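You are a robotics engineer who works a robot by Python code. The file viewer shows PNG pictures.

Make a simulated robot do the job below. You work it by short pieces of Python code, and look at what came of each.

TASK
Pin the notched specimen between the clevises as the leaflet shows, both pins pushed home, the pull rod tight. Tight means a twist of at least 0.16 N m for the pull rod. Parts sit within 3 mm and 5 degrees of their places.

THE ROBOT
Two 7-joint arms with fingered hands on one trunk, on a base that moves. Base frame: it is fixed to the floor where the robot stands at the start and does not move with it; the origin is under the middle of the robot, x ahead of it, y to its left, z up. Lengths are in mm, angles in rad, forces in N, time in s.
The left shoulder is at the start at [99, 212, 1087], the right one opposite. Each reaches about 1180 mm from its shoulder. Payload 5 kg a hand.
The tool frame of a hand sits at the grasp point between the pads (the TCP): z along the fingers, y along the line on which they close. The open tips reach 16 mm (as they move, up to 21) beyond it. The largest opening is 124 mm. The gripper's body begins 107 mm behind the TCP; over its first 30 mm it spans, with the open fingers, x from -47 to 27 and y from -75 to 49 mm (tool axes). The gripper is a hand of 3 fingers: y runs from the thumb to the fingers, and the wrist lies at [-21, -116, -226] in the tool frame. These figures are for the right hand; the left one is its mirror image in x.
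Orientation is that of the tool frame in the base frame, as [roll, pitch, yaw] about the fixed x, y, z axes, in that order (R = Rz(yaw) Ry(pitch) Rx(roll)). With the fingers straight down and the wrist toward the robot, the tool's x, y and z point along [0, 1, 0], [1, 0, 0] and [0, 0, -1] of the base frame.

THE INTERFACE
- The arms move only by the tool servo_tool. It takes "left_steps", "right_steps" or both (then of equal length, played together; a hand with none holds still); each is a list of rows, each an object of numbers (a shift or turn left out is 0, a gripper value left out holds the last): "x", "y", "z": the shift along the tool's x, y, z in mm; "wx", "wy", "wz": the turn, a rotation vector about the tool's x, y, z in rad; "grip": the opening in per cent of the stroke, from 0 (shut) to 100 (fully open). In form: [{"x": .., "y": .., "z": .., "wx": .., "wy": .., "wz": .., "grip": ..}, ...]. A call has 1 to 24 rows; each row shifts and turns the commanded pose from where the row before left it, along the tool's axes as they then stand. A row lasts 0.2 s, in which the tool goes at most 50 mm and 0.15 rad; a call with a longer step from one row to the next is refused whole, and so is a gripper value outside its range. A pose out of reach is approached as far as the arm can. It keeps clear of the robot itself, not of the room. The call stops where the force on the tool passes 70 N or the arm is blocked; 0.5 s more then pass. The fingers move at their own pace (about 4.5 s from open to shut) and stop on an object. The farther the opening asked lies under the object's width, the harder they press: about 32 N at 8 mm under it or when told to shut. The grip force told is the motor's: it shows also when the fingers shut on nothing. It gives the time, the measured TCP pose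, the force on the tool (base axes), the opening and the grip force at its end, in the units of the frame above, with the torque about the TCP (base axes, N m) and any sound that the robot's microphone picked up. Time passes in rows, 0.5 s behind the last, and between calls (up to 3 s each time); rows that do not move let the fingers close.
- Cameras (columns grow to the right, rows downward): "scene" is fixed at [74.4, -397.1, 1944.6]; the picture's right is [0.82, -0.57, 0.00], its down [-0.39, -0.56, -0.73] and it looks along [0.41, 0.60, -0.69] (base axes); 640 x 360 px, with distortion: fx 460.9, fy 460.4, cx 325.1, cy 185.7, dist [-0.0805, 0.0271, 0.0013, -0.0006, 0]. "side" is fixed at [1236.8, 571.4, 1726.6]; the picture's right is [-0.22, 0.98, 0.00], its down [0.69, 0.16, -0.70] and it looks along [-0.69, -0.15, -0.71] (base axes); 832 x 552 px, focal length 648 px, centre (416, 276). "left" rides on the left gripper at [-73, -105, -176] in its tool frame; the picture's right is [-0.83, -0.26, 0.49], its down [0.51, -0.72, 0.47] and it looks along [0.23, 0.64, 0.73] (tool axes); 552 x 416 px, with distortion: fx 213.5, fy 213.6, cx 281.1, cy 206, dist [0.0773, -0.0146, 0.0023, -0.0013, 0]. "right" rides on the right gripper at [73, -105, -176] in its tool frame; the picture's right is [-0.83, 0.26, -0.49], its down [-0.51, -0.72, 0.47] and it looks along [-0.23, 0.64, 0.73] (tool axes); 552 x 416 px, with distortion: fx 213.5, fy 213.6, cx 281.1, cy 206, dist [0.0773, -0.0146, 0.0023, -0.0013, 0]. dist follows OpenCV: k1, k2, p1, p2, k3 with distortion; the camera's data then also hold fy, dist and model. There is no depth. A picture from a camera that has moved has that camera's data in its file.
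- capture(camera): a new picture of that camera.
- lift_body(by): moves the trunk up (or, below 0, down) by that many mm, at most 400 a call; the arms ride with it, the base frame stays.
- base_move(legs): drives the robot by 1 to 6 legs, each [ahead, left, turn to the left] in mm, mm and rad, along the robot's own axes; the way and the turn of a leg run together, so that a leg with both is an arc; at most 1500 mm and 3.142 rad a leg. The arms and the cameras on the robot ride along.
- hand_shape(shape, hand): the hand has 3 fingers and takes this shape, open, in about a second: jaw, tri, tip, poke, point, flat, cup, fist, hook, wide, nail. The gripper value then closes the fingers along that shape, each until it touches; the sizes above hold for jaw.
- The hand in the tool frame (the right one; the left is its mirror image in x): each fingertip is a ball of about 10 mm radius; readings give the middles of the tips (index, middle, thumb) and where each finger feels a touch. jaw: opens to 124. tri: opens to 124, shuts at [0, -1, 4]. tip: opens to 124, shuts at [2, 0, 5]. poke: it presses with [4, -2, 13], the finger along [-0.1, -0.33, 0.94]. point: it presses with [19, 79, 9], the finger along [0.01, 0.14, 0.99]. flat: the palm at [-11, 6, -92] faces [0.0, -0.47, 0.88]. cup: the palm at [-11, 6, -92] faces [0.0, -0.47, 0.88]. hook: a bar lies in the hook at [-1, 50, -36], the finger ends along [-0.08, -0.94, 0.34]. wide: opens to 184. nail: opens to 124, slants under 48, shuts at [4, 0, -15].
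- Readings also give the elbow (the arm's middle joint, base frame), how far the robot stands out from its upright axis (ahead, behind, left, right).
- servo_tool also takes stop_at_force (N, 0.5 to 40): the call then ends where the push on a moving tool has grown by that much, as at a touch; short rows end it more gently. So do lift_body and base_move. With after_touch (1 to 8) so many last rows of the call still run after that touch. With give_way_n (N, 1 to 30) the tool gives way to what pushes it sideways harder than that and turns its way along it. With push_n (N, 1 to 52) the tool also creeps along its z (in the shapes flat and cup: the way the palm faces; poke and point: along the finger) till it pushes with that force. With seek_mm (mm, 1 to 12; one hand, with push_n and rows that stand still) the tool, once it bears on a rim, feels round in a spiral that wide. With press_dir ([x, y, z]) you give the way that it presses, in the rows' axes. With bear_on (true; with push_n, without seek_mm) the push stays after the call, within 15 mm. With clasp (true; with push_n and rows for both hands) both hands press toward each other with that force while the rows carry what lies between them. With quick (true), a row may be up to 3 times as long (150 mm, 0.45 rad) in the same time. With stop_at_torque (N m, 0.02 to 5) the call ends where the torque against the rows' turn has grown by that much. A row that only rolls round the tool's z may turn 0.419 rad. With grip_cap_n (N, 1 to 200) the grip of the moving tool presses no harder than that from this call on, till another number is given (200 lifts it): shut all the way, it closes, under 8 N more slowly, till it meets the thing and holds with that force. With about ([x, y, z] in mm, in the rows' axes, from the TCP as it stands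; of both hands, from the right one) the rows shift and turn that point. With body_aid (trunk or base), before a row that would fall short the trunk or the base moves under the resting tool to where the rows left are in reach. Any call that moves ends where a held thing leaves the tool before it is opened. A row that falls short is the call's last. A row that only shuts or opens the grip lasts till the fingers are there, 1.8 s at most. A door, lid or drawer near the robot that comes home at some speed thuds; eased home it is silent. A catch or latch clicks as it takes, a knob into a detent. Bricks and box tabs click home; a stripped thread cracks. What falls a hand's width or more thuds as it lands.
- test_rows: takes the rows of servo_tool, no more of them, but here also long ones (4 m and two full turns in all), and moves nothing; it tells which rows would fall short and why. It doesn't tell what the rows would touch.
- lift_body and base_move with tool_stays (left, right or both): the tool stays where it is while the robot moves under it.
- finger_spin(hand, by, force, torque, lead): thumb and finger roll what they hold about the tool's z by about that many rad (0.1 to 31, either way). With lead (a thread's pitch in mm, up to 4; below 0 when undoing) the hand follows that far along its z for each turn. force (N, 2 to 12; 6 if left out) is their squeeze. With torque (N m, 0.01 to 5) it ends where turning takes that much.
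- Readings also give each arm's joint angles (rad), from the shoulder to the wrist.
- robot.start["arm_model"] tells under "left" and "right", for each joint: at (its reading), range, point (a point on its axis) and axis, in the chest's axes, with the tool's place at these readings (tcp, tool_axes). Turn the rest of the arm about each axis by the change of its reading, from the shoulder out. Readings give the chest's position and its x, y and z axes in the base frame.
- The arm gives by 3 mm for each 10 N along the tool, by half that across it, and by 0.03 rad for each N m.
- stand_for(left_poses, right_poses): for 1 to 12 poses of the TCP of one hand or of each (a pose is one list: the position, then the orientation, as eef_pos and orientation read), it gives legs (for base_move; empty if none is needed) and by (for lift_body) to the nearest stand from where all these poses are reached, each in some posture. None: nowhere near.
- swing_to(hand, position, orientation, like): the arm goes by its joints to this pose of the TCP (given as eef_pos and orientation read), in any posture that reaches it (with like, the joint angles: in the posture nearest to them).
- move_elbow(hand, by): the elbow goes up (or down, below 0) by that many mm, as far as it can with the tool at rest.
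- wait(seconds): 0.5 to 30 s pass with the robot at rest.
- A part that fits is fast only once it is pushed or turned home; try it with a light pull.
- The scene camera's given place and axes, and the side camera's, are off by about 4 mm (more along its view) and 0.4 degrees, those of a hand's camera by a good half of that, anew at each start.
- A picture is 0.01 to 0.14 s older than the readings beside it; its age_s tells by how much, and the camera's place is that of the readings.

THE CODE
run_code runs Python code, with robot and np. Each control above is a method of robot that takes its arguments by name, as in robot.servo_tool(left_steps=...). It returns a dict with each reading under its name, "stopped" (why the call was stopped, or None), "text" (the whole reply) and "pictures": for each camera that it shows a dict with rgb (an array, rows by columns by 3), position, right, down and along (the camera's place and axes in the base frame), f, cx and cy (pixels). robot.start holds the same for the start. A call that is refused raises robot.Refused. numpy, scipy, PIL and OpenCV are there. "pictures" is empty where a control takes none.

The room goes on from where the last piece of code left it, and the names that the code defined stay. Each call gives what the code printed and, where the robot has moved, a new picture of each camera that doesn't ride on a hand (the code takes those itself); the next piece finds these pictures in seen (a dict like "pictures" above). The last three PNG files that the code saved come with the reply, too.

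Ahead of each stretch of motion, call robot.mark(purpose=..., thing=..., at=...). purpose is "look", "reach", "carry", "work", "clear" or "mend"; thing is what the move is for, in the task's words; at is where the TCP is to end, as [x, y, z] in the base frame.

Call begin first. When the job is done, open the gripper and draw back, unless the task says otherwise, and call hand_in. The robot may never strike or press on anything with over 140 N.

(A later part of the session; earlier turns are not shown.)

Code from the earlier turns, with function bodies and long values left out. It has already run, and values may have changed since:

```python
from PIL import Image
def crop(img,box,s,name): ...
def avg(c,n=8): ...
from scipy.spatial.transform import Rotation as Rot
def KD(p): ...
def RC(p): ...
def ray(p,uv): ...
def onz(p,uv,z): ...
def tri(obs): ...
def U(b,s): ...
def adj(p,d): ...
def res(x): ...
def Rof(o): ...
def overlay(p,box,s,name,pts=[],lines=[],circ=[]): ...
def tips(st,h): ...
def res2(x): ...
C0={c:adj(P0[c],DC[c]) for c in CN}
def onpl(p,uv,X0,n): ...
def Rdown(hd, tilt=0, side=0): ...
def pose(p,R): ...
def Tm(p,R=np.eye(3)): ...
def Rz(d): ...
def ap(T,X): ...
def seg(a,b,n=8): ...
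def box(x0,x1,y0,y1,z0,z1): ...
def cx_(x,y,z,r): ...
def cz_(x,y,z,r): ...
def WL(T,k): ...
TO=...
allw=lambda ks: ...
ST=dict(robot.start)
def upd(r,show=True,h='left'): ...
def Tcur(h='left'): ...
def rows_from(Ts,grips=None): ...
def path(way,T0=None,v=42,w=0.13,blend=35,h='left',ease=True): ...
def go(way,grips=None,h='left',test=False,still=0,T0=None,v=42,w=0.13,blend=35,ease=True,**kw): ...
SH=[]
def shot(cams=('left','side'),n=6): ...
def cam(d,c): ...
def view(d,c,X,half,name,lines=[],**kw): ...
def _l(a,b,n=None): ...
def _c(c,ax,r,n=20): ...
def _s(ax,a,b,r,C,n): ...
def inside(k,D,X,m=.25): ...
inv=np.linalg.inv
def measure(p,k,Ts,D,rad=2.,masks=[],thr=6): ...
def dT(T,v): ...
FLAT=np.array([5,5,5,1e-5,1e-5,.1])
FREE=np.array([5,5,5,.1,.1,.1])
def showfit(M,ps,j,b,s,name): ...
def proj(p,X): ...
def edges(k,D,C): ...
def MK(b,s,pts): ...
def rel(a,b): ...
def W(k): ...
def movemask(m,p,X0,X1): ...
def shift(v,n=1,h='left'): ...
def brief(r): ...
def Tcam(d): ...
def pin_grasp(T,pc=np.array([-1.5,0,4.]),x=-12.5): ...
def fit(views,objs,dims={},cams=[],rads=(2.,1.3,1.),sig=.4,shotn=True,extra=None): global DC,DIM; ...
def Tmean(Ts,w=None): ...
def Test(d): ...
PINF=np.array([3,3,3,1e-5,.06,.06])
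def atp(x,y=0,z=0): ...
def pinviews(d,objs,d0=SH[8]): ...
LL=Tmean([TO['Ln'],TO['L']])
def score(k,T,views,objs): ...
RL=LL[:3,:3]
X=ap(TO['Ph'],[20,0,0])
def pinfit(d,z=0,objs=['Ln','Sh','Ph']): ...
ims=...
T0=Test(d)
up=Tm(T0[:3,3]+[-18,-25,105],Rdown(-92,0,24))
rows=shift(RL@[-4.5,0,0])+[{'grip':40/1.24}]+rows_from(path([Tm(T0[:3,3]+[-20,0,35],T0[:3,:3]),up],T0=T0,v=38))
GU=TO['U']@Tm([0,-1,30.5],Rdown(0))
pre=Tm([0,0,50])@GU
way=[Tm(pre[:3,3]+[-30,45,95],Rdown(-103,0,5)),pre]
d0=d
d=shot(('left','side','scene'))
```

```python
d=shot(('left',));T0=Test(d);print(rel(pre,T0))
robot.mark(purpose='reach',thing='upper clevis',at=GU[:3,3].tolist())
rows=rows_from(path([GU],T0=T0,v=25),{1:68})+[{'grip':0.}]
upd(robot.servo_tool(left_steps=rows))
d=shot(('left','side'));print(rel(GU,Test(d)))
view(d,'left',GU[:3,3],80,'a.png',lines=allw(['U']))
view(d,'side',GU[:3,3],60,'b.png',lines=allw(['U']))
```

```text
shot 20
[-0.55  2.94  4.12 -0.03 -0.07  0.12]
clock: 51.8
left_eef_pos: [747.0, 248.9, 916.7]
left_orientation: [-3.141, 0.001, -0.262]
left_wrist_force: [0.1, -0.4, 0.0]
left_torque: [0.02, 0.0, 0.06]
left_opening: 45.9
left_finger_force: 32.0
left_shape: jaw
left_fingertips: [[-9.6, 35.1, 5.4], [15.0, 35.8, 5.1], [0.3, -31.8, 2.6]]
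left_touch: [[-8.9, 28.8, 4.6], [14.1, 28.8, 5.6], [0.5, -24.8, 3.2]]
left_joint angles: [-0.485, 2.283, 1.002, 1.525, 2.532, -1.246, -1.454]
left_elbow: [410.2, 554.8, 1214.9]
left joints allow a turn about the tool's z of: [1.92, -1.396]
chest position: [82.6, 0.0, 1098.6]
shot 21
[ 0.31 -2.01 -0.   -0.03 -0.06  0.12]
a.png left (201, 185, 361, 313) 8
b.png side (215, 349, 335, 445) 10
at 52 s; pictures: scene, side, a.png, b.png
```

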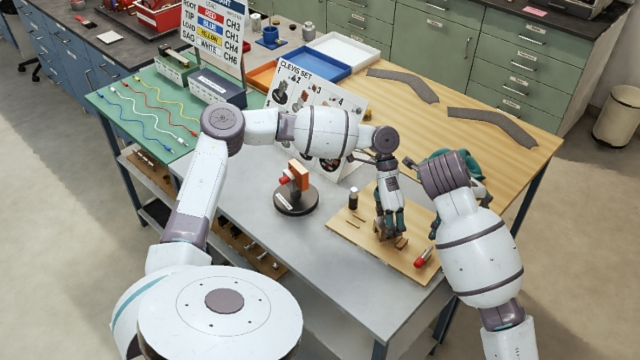

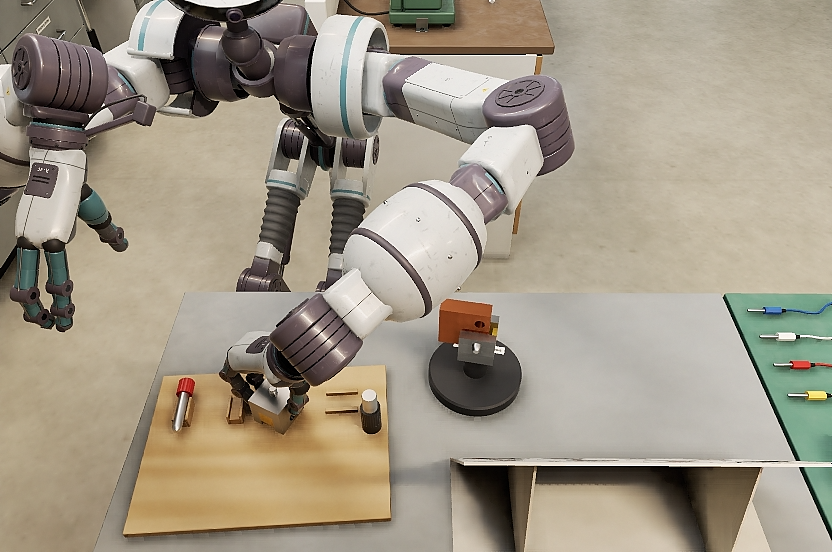

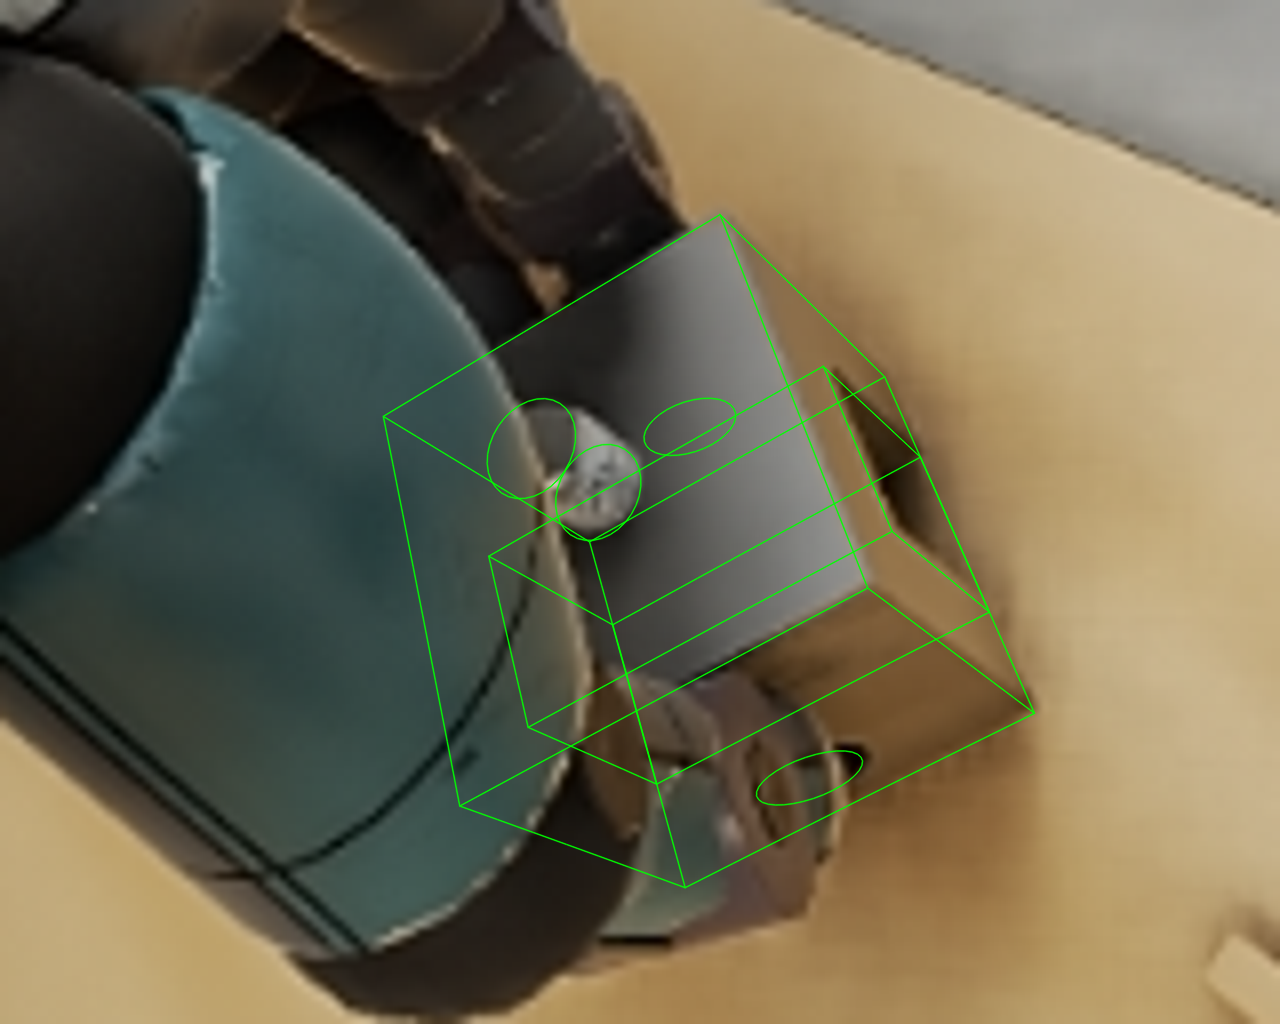

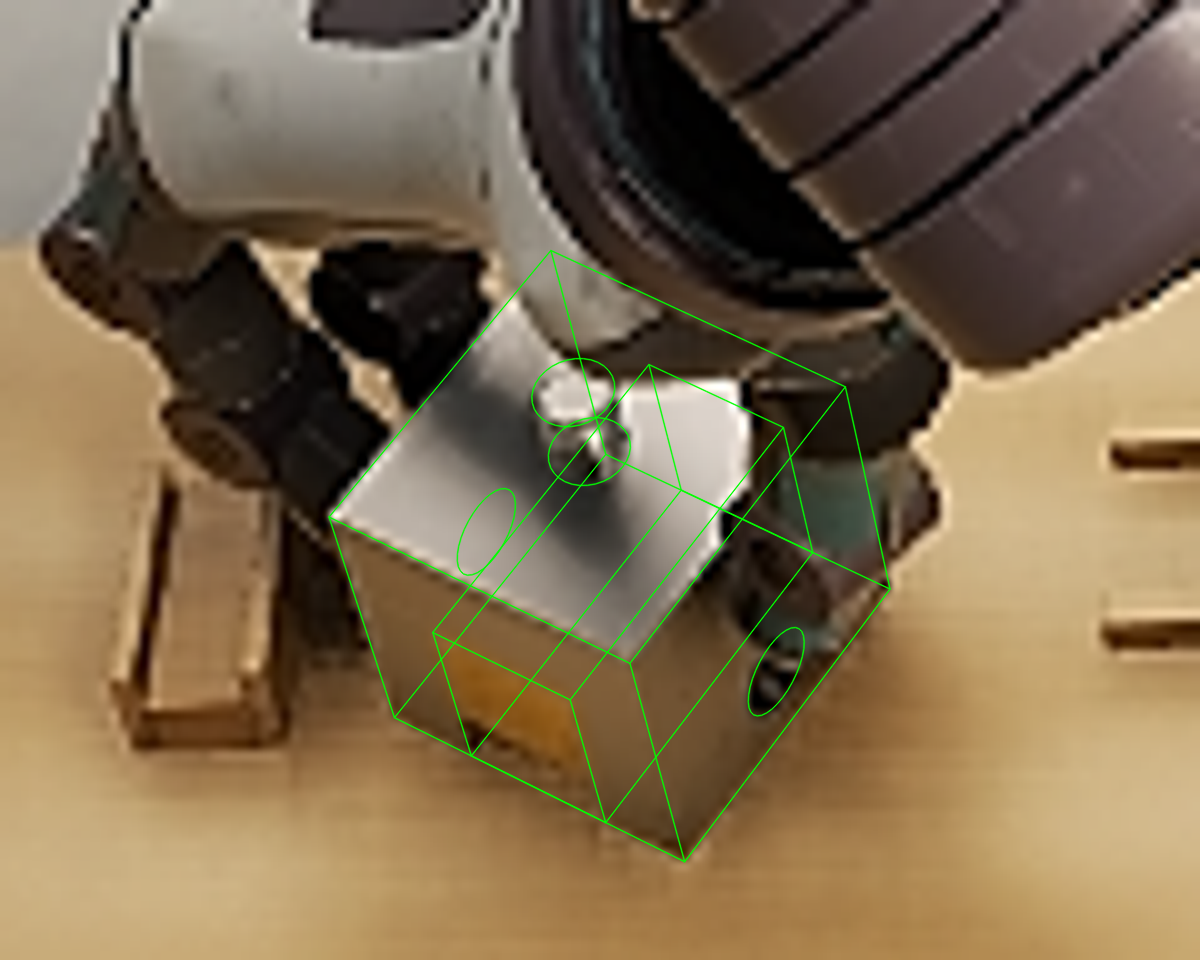

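```python
T0=Test(d);HU=inv(T0)@TO['U']
hov=LL@Tm([0,1.5,76])@inv(HU);fin=LL@Tm([0,0,33])@inv(HU)
way=[Tm(T0[:3,3]+[0,0,50],T0[:3,:3]),Tm(T0[:3,3]+[-30,40,165],Rdown(-75)),Tm([0,0,45])@hov,hov]
go(way,T0=T0,test=True,v=38)
robot.mark(purpose='carry',thing='upper clevis',at=fin[:3,3].tolist())
go(way,T0=T0,v=38,still=3)
```

```text
19 every row is in reach
left fingertips at the last pose, as now bent (base frame): [[639.0, 519.0, 1077.0], [639.0, 543.0, 1077.0], [572.0, 527.0, 1079.0]]
clock: 56.8
left_eef_pos: [603.1, 528.7, 1083.4]
left_orientation: [3.14, 0.0, 1.586]
left_wrist_force: [-0.7, 1.2, -8.7]
left_mean force: [-0.16, -0.07, -8.87]
left_torque: [-0.01, 0.02, 0.03]
left_opening: 45.0
left_finger_force: 32.1
left_shape: jaw
left_fingertips: [[-9.6, 35.1, 5.4], [15.0, 35.8, 5.1], [-0.3, -32.6, 3.0]]
left_touch: [[-9.2, 28.9, 4.8], [14.9, 28.9, 5.4], [0.2, -25.1, 3.2]]
left_joint angles: [0.52, 1.545, 0.651, 1.997, 1.499, -1.484, 0.426]
left_elbow: [129.5, 691.5, 1090.3]
left joints allow a turn about the tool's z of: [3.142, -2.967]
chest position: [83.1, 0.4, 1099.1]
at 57 s; pictures: scene, side
```

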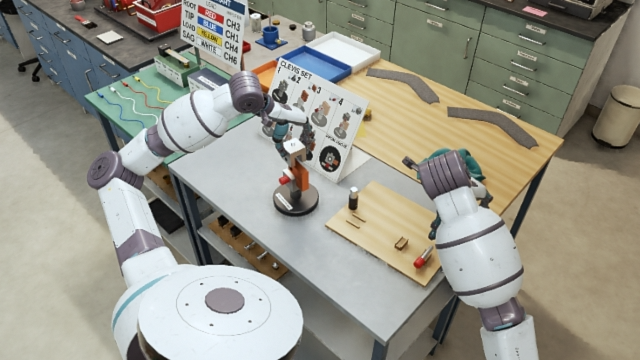

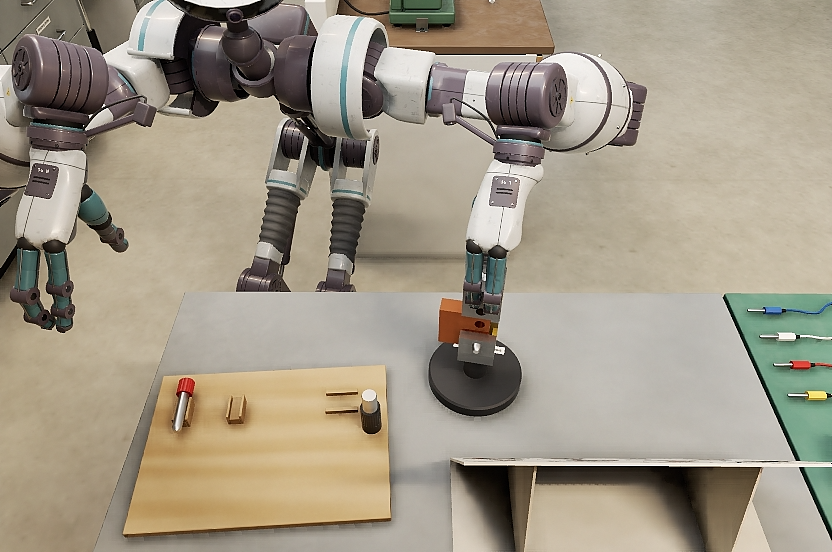

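```python
d=shot(('left','side','scene'));print(rel(hov,Test(d)))
TO['Uh']=Test(d)@HU;X=TO['Uh'][:3,3]-[0,0,20]
view(d,'left',X,100,'a.png',lines=allw(['Uh','Sh']))
view(d,'side',X,60,'b.png',lines=allw(['Uh']))
view(d,'scene',X,40,'c.png',lines=allw(['Uh']))
```

```text
shot 22
[ 0.28 -0.98 -2.48 -0.03  0.03  0.19]
a.png left (202, 183, 402, 343) 6
b.png side (423, 258, 543, 354) 10
c.png scene (253, 128, 333, 192) 15
at 57 s; pictures: a.png, b.png, c.png
```

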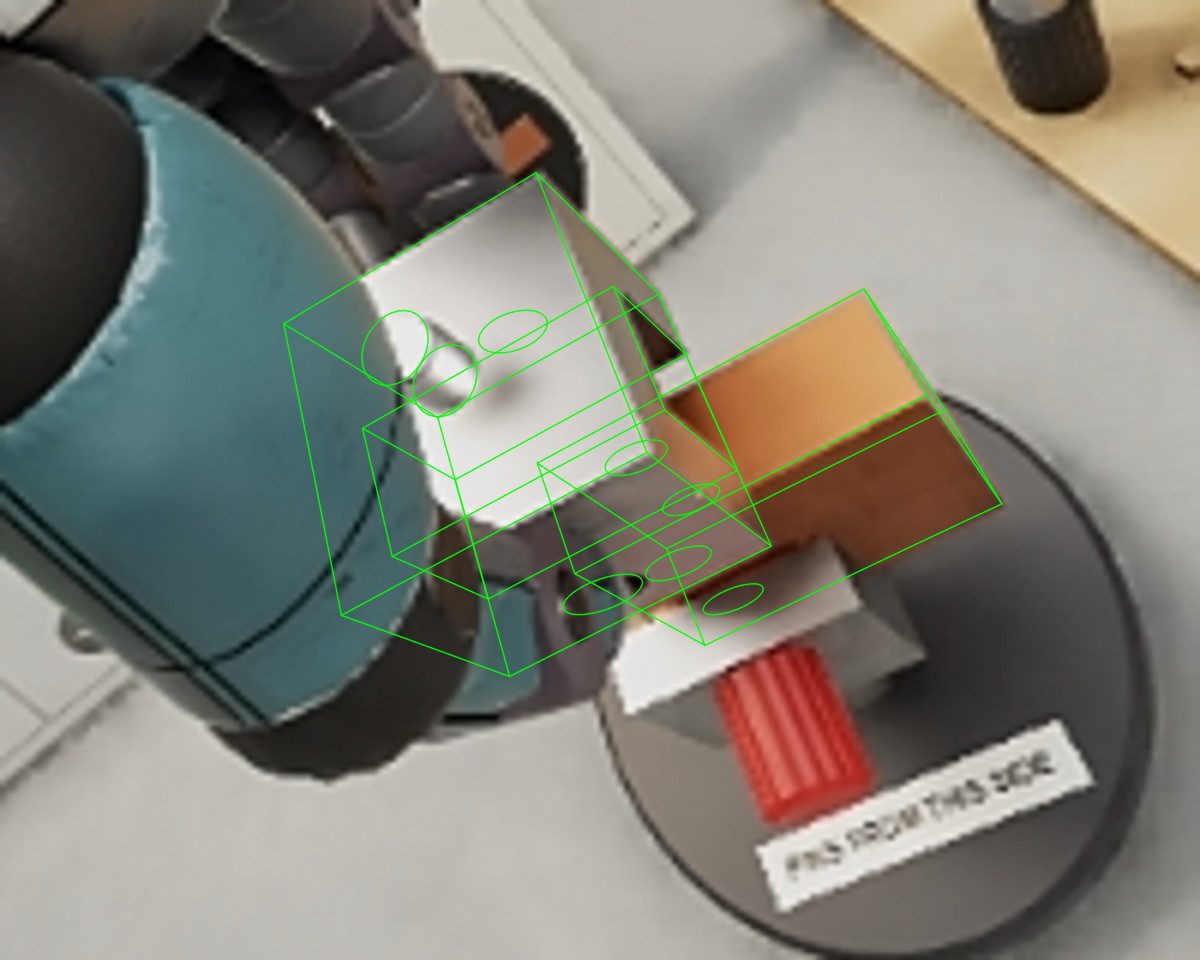

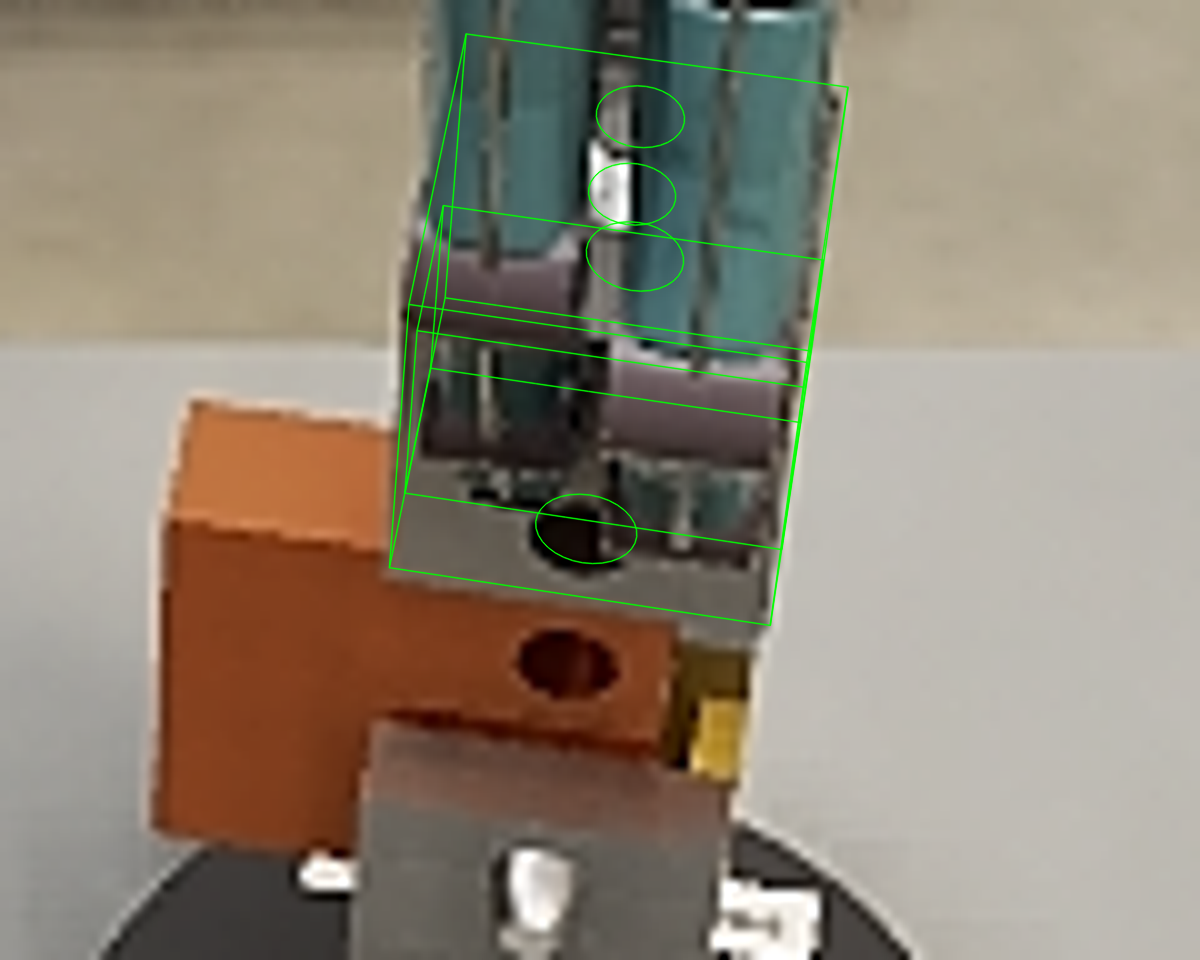

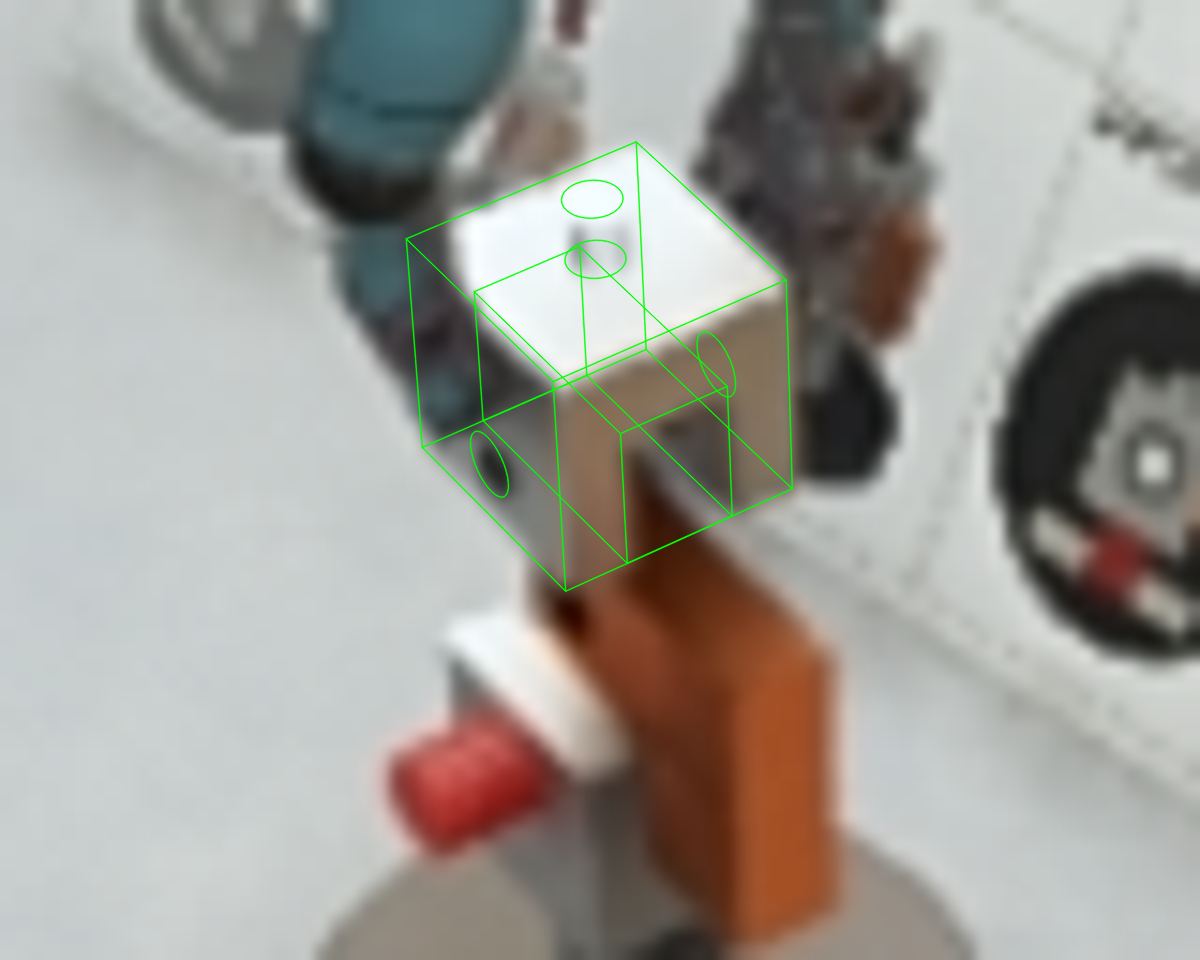

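```python
mLU=[MK((202,183),6,[(-1200,-400),(420,0),(510,180),(370,280),(440,500),(500,530),(560,510),(640,580),(600,700),(330,790),(100,600),(-1200,1400)])]
mSU=[MK((423,258),10,[(410,0),(850,0),(800,380),(770,470),(755,575),(610,560),(600,505),(470,510),(420,460),(400,250)])]
mCU=[MK((253,128),15,[(300,0),(540,0),(450,220),(520,380),(420,445),(320,280)]),MK((253,128),15,[(740,0),(900,0),(880,300),(800,285),(690,175)])]
TO['Uh']=TO['Uh']@Tm([0.3,-.6,-.8])
ob=['Ln','Sh','Uh','Ph']
def uviews(d):
    X0,X1=SH[22]['T'][:3,3],d['T'][:3,3]
    return [(d['left'],'left',ob,mLU),(d['side'],'side',ob,movemask(mSU,C0['side'],X0,X1)),(d['scene'],'scene',ob,movemask(mCU,C0['scene'],X0,X1))]
M,ps=fit(uviews(d),{'Ln':FLAT,'Sh':FREE,'Uh':FREE,'Ph':PINF*[1,.1,.1,1,.05,.05]},rads=(1.5,1.2,1))
print('U/S',rel(TO['Sh'],TO['Uh']),'S/L',rel(TO['Ln'],TO['Sh']),'U/L',rel(TO['Ln'],TO['Uh']),'P',rel(TO['Ln'],TO['Ph']))
showfit(M,ps,0,(250,200,380,330),8,'a.png');showfit(M,ps,2,(270,130,320,200),15,'c.png')
```

```text
0Ln:53/0.10 0Sh:51/0.12 0Uh:61/0.11 0Ph:37/0.28 1Ln:86/0.19 1Sh:54/0.17 1Uh:65/0.19 1Ph:9/0.11 2Ln:57/0.20 2Sh:63/0.11 2Uh:100/0.20 2Ph:36/0.10
Ln [605.98 527.86 974.94] [ 0.   -0.    1.09] sd [0.16 0.12 0.25 0.   0.   0.25]
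Sh [605.8  528.11 974.47] [0.23 0.1  1.74] sd [0.34 0.18 0.29 0.28 0.28 0.36]
Uh [ 606.18  529.21 1052.  ] [ 0.49 -0.46  0.84] sd [0.21 0.14 0.25 0.25 0.34 0.22]
Ph [579.84 527.15 974.51] [0.   0.   1.19] sd [0.23 0.18 0.25 0.   0.16 0.16]
shot noise [[ 0.13 -1.12  1.01  0.71 -0.29  0.06]]
U/S [ 0.28  1.39 77.53  0.26 -0.56 -0.9 ] S/L [-0.18  0.26 -0.47  0.23  0.1   0.65] U/L [ 0.23  1.35 77.07  0.49 -0.46 -0.25] P [-26.15  -0.2   -0.43  -0.     0.     0.11]
at 57 s; pictures: a.png, c.png
```

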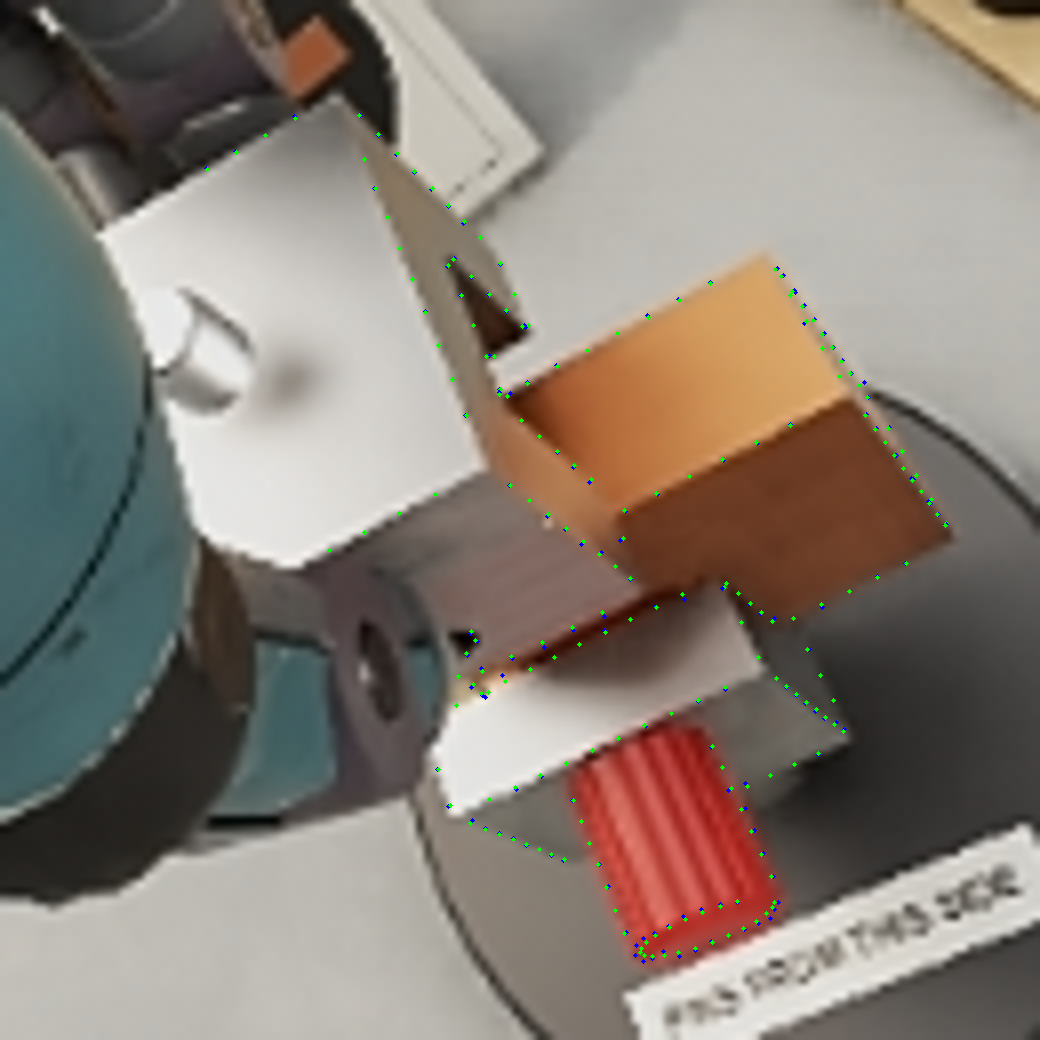

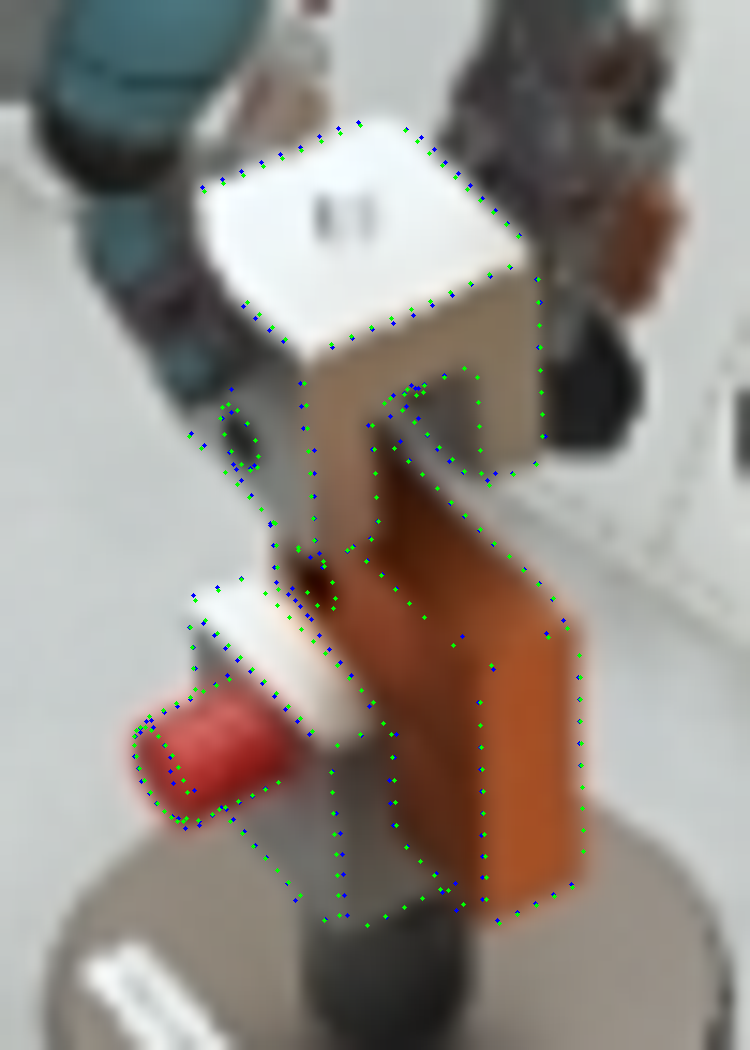

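```python
T0=Test(d);HU=inv(T0)@TO['Uh'];SS=TO['Ln']@Tm([-0.1,0.2,-0.2],Rz(0.5))
atu=lambda y,z:SS@Tm([0,y,z])@inv(HU)
robot.mark(purpose='carry',thing='upper clevis',at=atu(0,33)[:3,3].tolist())
Ts=[T0]+[atu(1.1,z) for z in(74,71,68.5,66,63,59,54,49,44,40,37,34.8)]
r=brief(robot.servo_tool(left_steps=rows_from(Ts)+[{'x':0.}]*2,stop_at_force=6))
d=shot(('left','side','scene'));TO['Uh']=Test(d)@HU;print(rel(SS,TO['Uh']))
if not r['stopped']: TO['Uh']=Tmean([TO['Uh'],SS@Tm([0,1.1,34.8])])
M,ps=fit(uviews(d),{'Ln':FLAT,'Sh':FREE,'Uh':FREE},rads=(1.5,1.2,1))
print('U/S',rel(TO['Sh'],TO['Uh']),'S/L',rel(TO['Ln'],TO['Sh']),'U/L',rel(TO['Ln'],TO['Uh']))
showfit(M,ps,0,(250,200,380,330),8,'a.png');showfit(M,ps,2,(270,130,320,200),15,'c.png')
```

```text
{'stopped': "stopped in row 6 (left hand): the force on the tool changed by as much as was asked; the commanded pose now lies on the row's line, as far along as the tool got", 'clock': 58.6, 'eef_pos': [604.1, 529.5, 1071.0], 'wrist_force': [-0.3, 0.3, -9.2], 'torque': [-0.03, 0.01, -0.01], 'opening': 45.0, 'finger_force': 31.8, 'touch': [[-9.1, 28.6, 5.0], [14.8, 28.7, 5.2], [-2.5, -24.9, 4.1]]}
["left joints allow a turn about the tool's z of: [3.142, -2.967]", "stopped in row 6 (left hand): the force on the tool changed by as much as was asked; the commanded pose now lies on the row's line, as far along as the tool got"]
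shot 23
[ 1.54  1.02 64.44  0.11 -0.2   0.08]
0Ln:41/0.10 0Sh:47/0.06 0Uh:65/0.09 0Ph:34/0.33 1Ln:83/0.20 1Sh:44/0.16 1Uh:34/0.19 1Ph:9/0.10 2Ln:56/0.22 2Sh:56/0.11 2Uh:96/0.20 2Ph:35/0.10
Ln [606.04 527.89 974.98] [-0.   -0.    1.01] sd [0.16 0.12 0.26 0.   0.   0.25]
Sh [606.12 527.99 974.6 ] [0.17 0.01 1.4 ] sd [0.36 0.18 0.3  0.27 0.27 0.41]
Uh [ 605.64  528.93 1040.01] [-0.2  -0.07  3.08] sd [0.19 0.15 0.25 0.25 0.32 0.23]
shot noise [[-1.43  1.36 -0.3  -0.91 -0.91  0.62]]
U/S [-0.46  1.15 65.41 -0.37 -0.08  1.68] S/L [ 0.08  0.09 -0.38  0.17  0.01  0.39] U/L [-0.37  1.04 65.03 -0.2  -0.08  2.06]
at 59 s; pictures: scene, side, a.png, c.png
```

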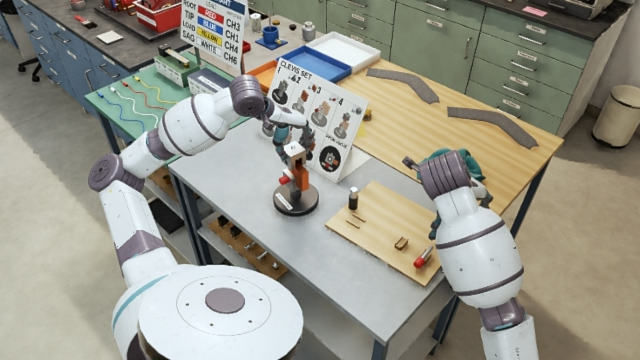

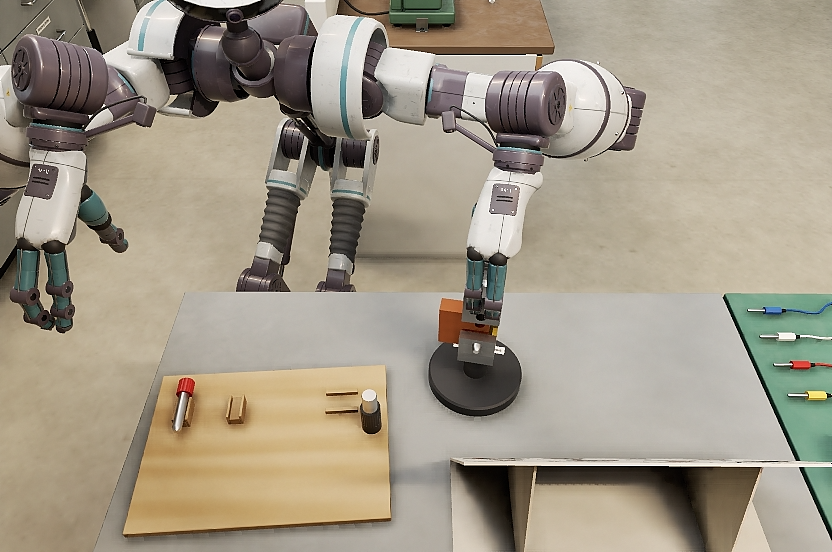

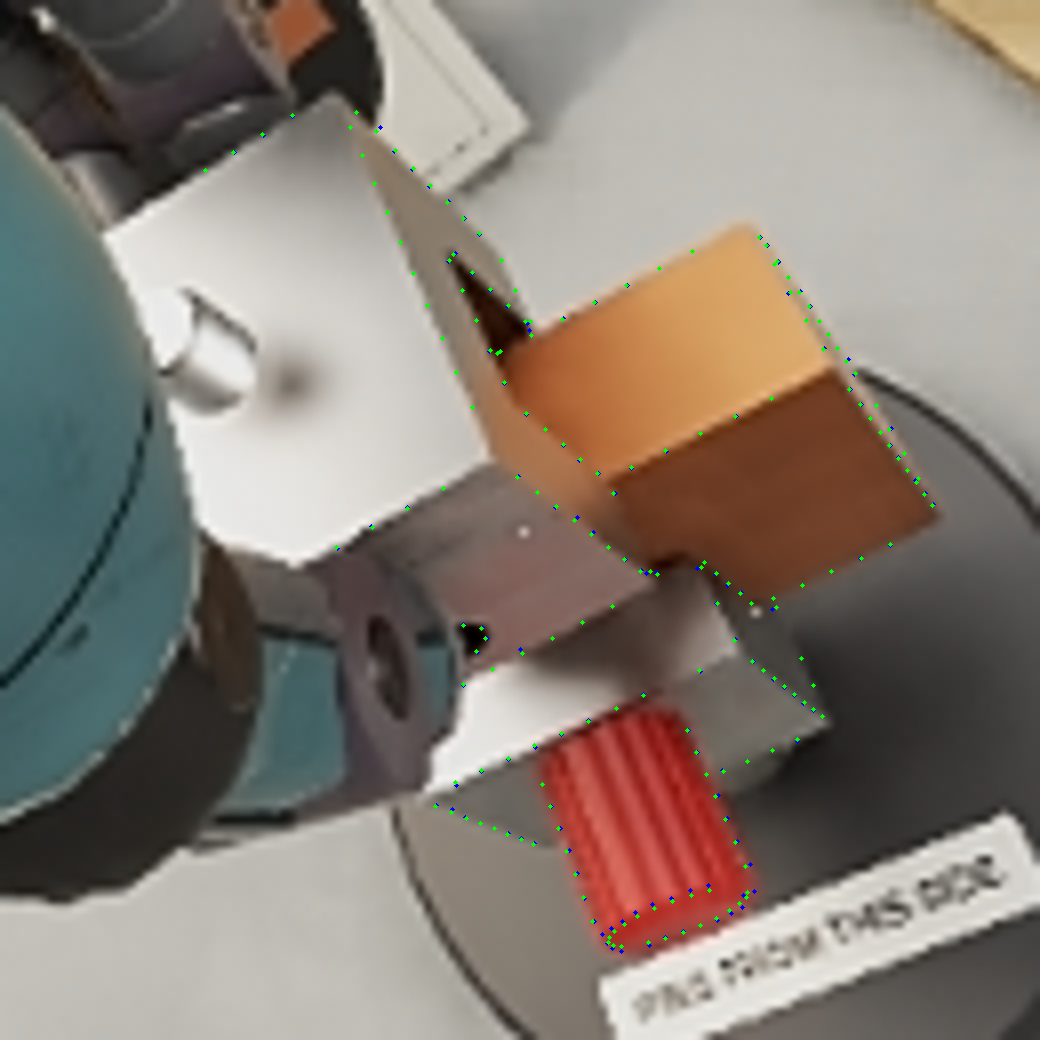

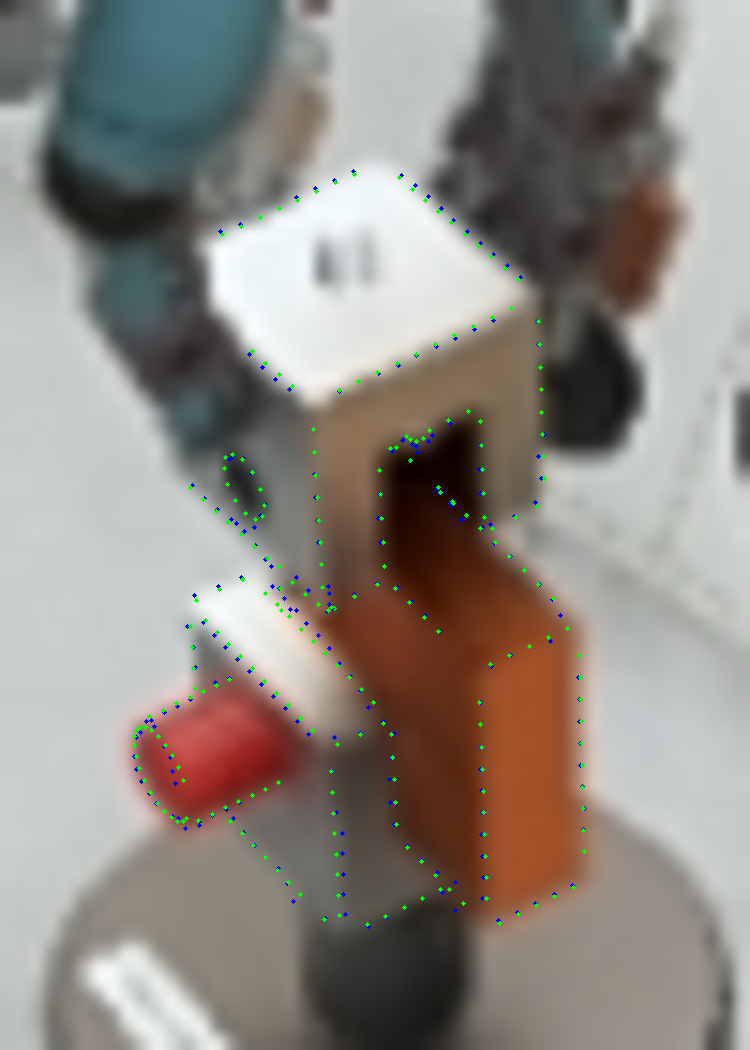

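```python
T0=Test(d);HU=inv(T0)@TO['Uh'];U0=TO['Uh'].copy()
Ts=[T0]+[Tm([0.1,0,-dz])@U0@Tm([0,0,0],Rz(-1.2))@inv(HU) for dz in(0,1.5,3.5,6,10,15,20,24,28,30.5)]
r=brief(robot.servo_tool(left_steps=rows_from(Ts)+[{'x':0.}]*2,stop_at_force=6))
d=shot(('left','side','scene'));TO['Uh']=Test(d)@HU;print(rel(SS,TO['Uh']))
if not r['stopped']: TO['Uh']=Tmean([TO['Uh'],SS@Tm([0,1.1,34.8])])
M,ps=fit(uviews(d),{'Ln':FLAT,'Sh':FREE,'Uh':FREE},rads=(1.5,1.2,1))
print('U/S',rel(TO['Sh'],TO['Uh']),'S/L',rel(TO['Ln'],TO['Sh']),'U/L',rel(TO['Ln'],TO['Uh']))
showfit(M,ps,0,(250,200,380,330),8,'a.png');showfit(M,ps,2,(270,130,320,200),15,'c.png')
```

```text
{'stopped': None, 'clock': 61.2, 'eef_pos': [604.5, 526.9, 1041.1], 'wrist_force': [0.7, 0.4, -8.9], 'mean force': [1.5, 0.21, -8.62], 'torque': [-0.03, -0.06, 0.05], 'opening': 44.2, 'finger_force': 31.8, 'touch': [[-9.2, 29.1, 5.1], [15.9, 28.9, 4.5], [-0.8, -25.1, 4.6]]}
["left joints allow a turn about the tool's z of: [3.142, -2.967]"]
shot 24
[-1.17 -0.89 35.94 -0.25 -0.06  0.53]
0Ln:32/0.11 0Sh:45/0.10 0Uh:49/0.10 0Ph:28/0.20 1Ln:78/0.20 1Sh:29/0.19 1Uh:52/0.12 1Ph:10/0.15 2Ln:45/0.20 2Sh:42/0.10 2Uh:82/0.20 2Ph:36/0.10
Ln [605.82 527.85 974.55] [-0.   -0.    1.05] sd [0.18 0.12 0.29 0.   0.   0.26]
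Sh [605.89 527.89 974.66] [0.36 0.07 1.48] sd [0.44 0.19 0.35 0.29 0.27 0.5 ]
Uh [ 605.42  527.72 1010.03] [-0.63 -0.09  1.45] sd [0.21 0.15 0.26 0.27 0.38 0.23]
shot noise [[-1.24  0.21  0.29  0.04 -0.69  0.28]]
U/S [-0.51  0.07 35.36 -0.99 -0.16 -0.03] S/L [0.07 0.04 0.12 0.36 0.07 0.43] U/L [-0.4  -0.11 35.48 -0.63 -0.09  0.4 ]
at 61 s; pictures: scene, side, a.png, c.png
```

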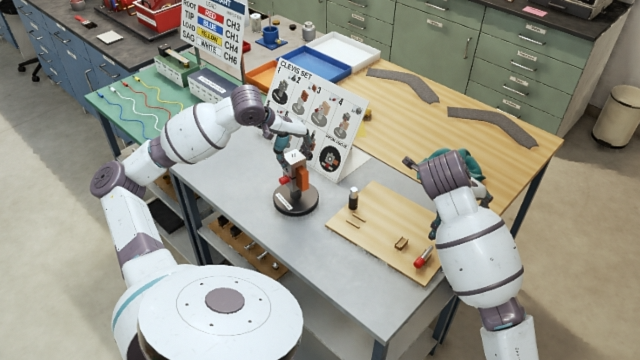

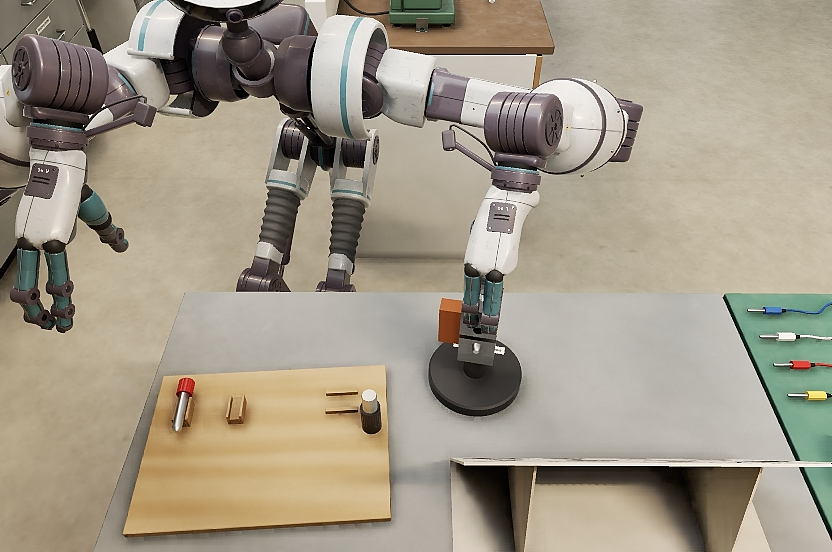

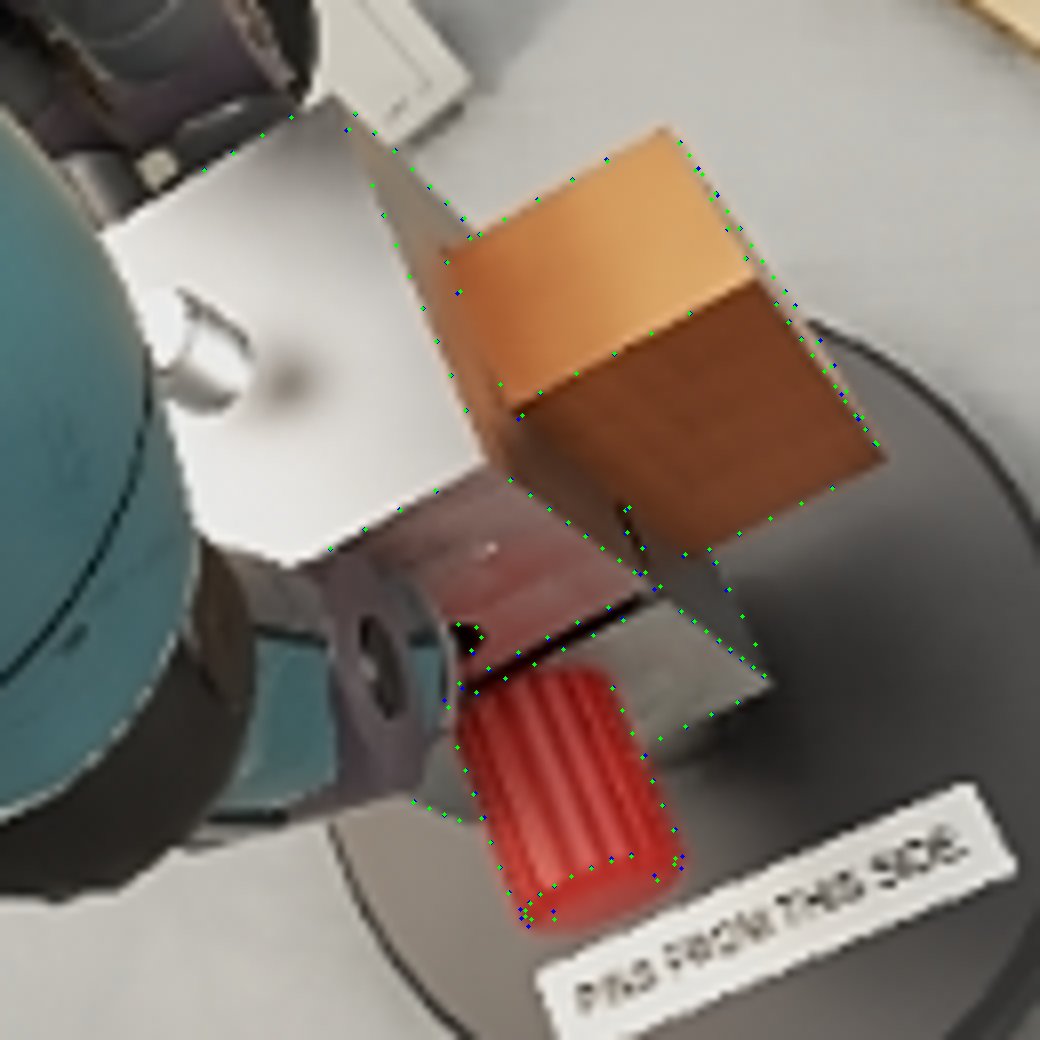

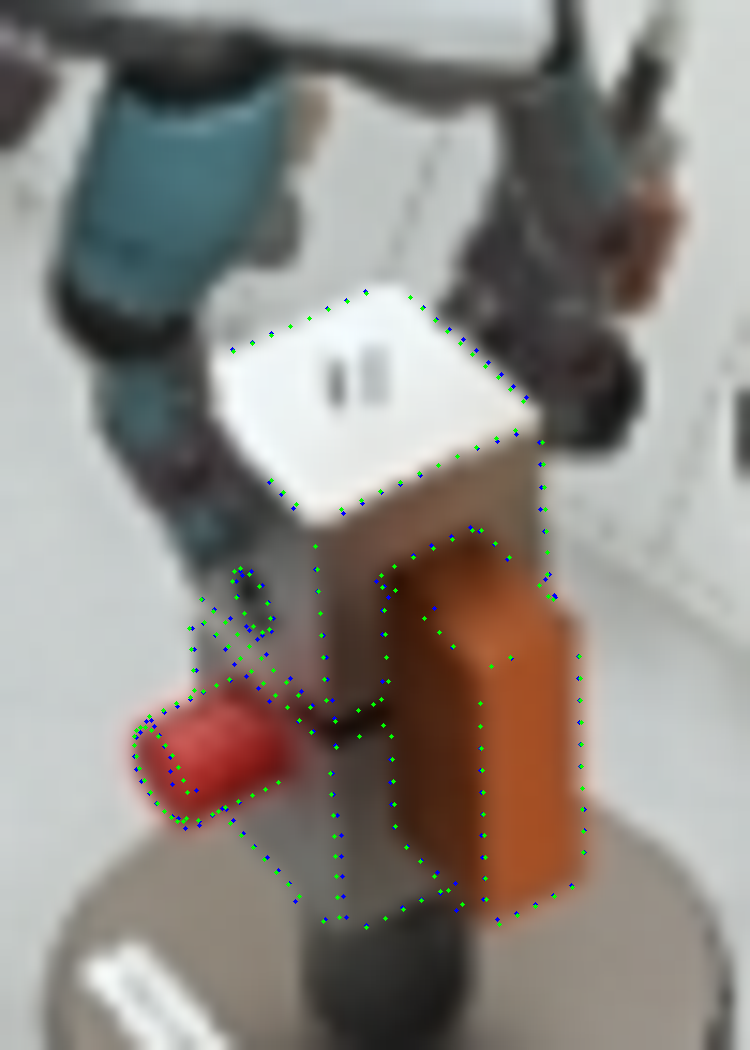

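```python
T0=Test(d);HU=inv(T0)@TO['Uh'];U0=TO['Uh'].copy();Rx=Rot.from_euler('x',0.7,degrees=True).as_matrix()
Ts=[T0]+[Tm([0.2,-0.1,-dz])@U0@Tm([0,0,0],Rx)@inv(HU) for dz in(1.5,3,4.3,5.5)]
r=brief(robot.servo_tool(left_steps=rows_from(Ts)+[{'x':0.}]*2,stop_at_force=11))
d=shot(('left','side','scene'));TO['Uh']=SS@Tm([-.3,0,33])
M,ps=fit(uviews(d),{'Ln':FLAT,'Sh':FREE,'Uh':FREE},rads=(1.5,1.2,1))
print('U/S',rel(TO['Sh'],TO['Uh']),'S/L',rel(TO['Ln'],TO['Sh']),'U/L',rel(TO['Ln'],TO['Uh']))
showfit(M,ps,1,(430,280,520,375),10,'a.png')
```

```text
{'stopped': None, 'clock': 62.6, 'eef_pos': [603.4, 526.6, 1038.7], 'wrist_force': [2.1, 1.2, -1.4], 'mean force': [2.96, 0.61, -1.47], 'torque': [0.02, -0.05, 0.05], 'opening': 44.1, 'finger_force': 31.8, 'touch': [[-8.7, 28.5, 5.0], [15.0, 28.0, 5.8], [-1.0, -24.6, 3.7]]}
["left joints allow a turn about the tool's z of: [3.316, -2.967]"]
shot 25
0Ln:31/0.15 0Sh:45/0.09 0Uh:54/0.08 0Ph:29/0.32 1Ln:79/0.19 1Sh:29/0.17 1Uh:57/0.16 1Ph:10/0.20 2Ln:46/0.29 2Sh:44/0.12 2Uh:78/0.25 2Ph:36/0.10
Ln [605.69 527.71 974.43] [ 0.   -0.    1.22] sd [0.18 0.12 0.3  0.   0.   0.26]
Sh [605.76 527.8  974.51] [0.15 0.09 1.55] sd [0.44 0.19 0.35 0.27 0.27 0.5 ]
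Uh [ 605.36  527.55 1007.41] [ 0.22 -0.29  1.75] sd [0.2  0.13 0.28 0.26 0.32 0.22]
shot noise [[-0.46 -0.75  0.19  0.33 -0.33  0.17]]
U/S [-0.46 -0.15 32.9   0.07 -0.37  0.21] S/L [0.07 0.09 0.08 0.15 0.09 0.33] U/L [-0.34 -0.15 32.98  0.22 -0.29  0.53]
at 63 s; pictures: scene, side, a.png
```

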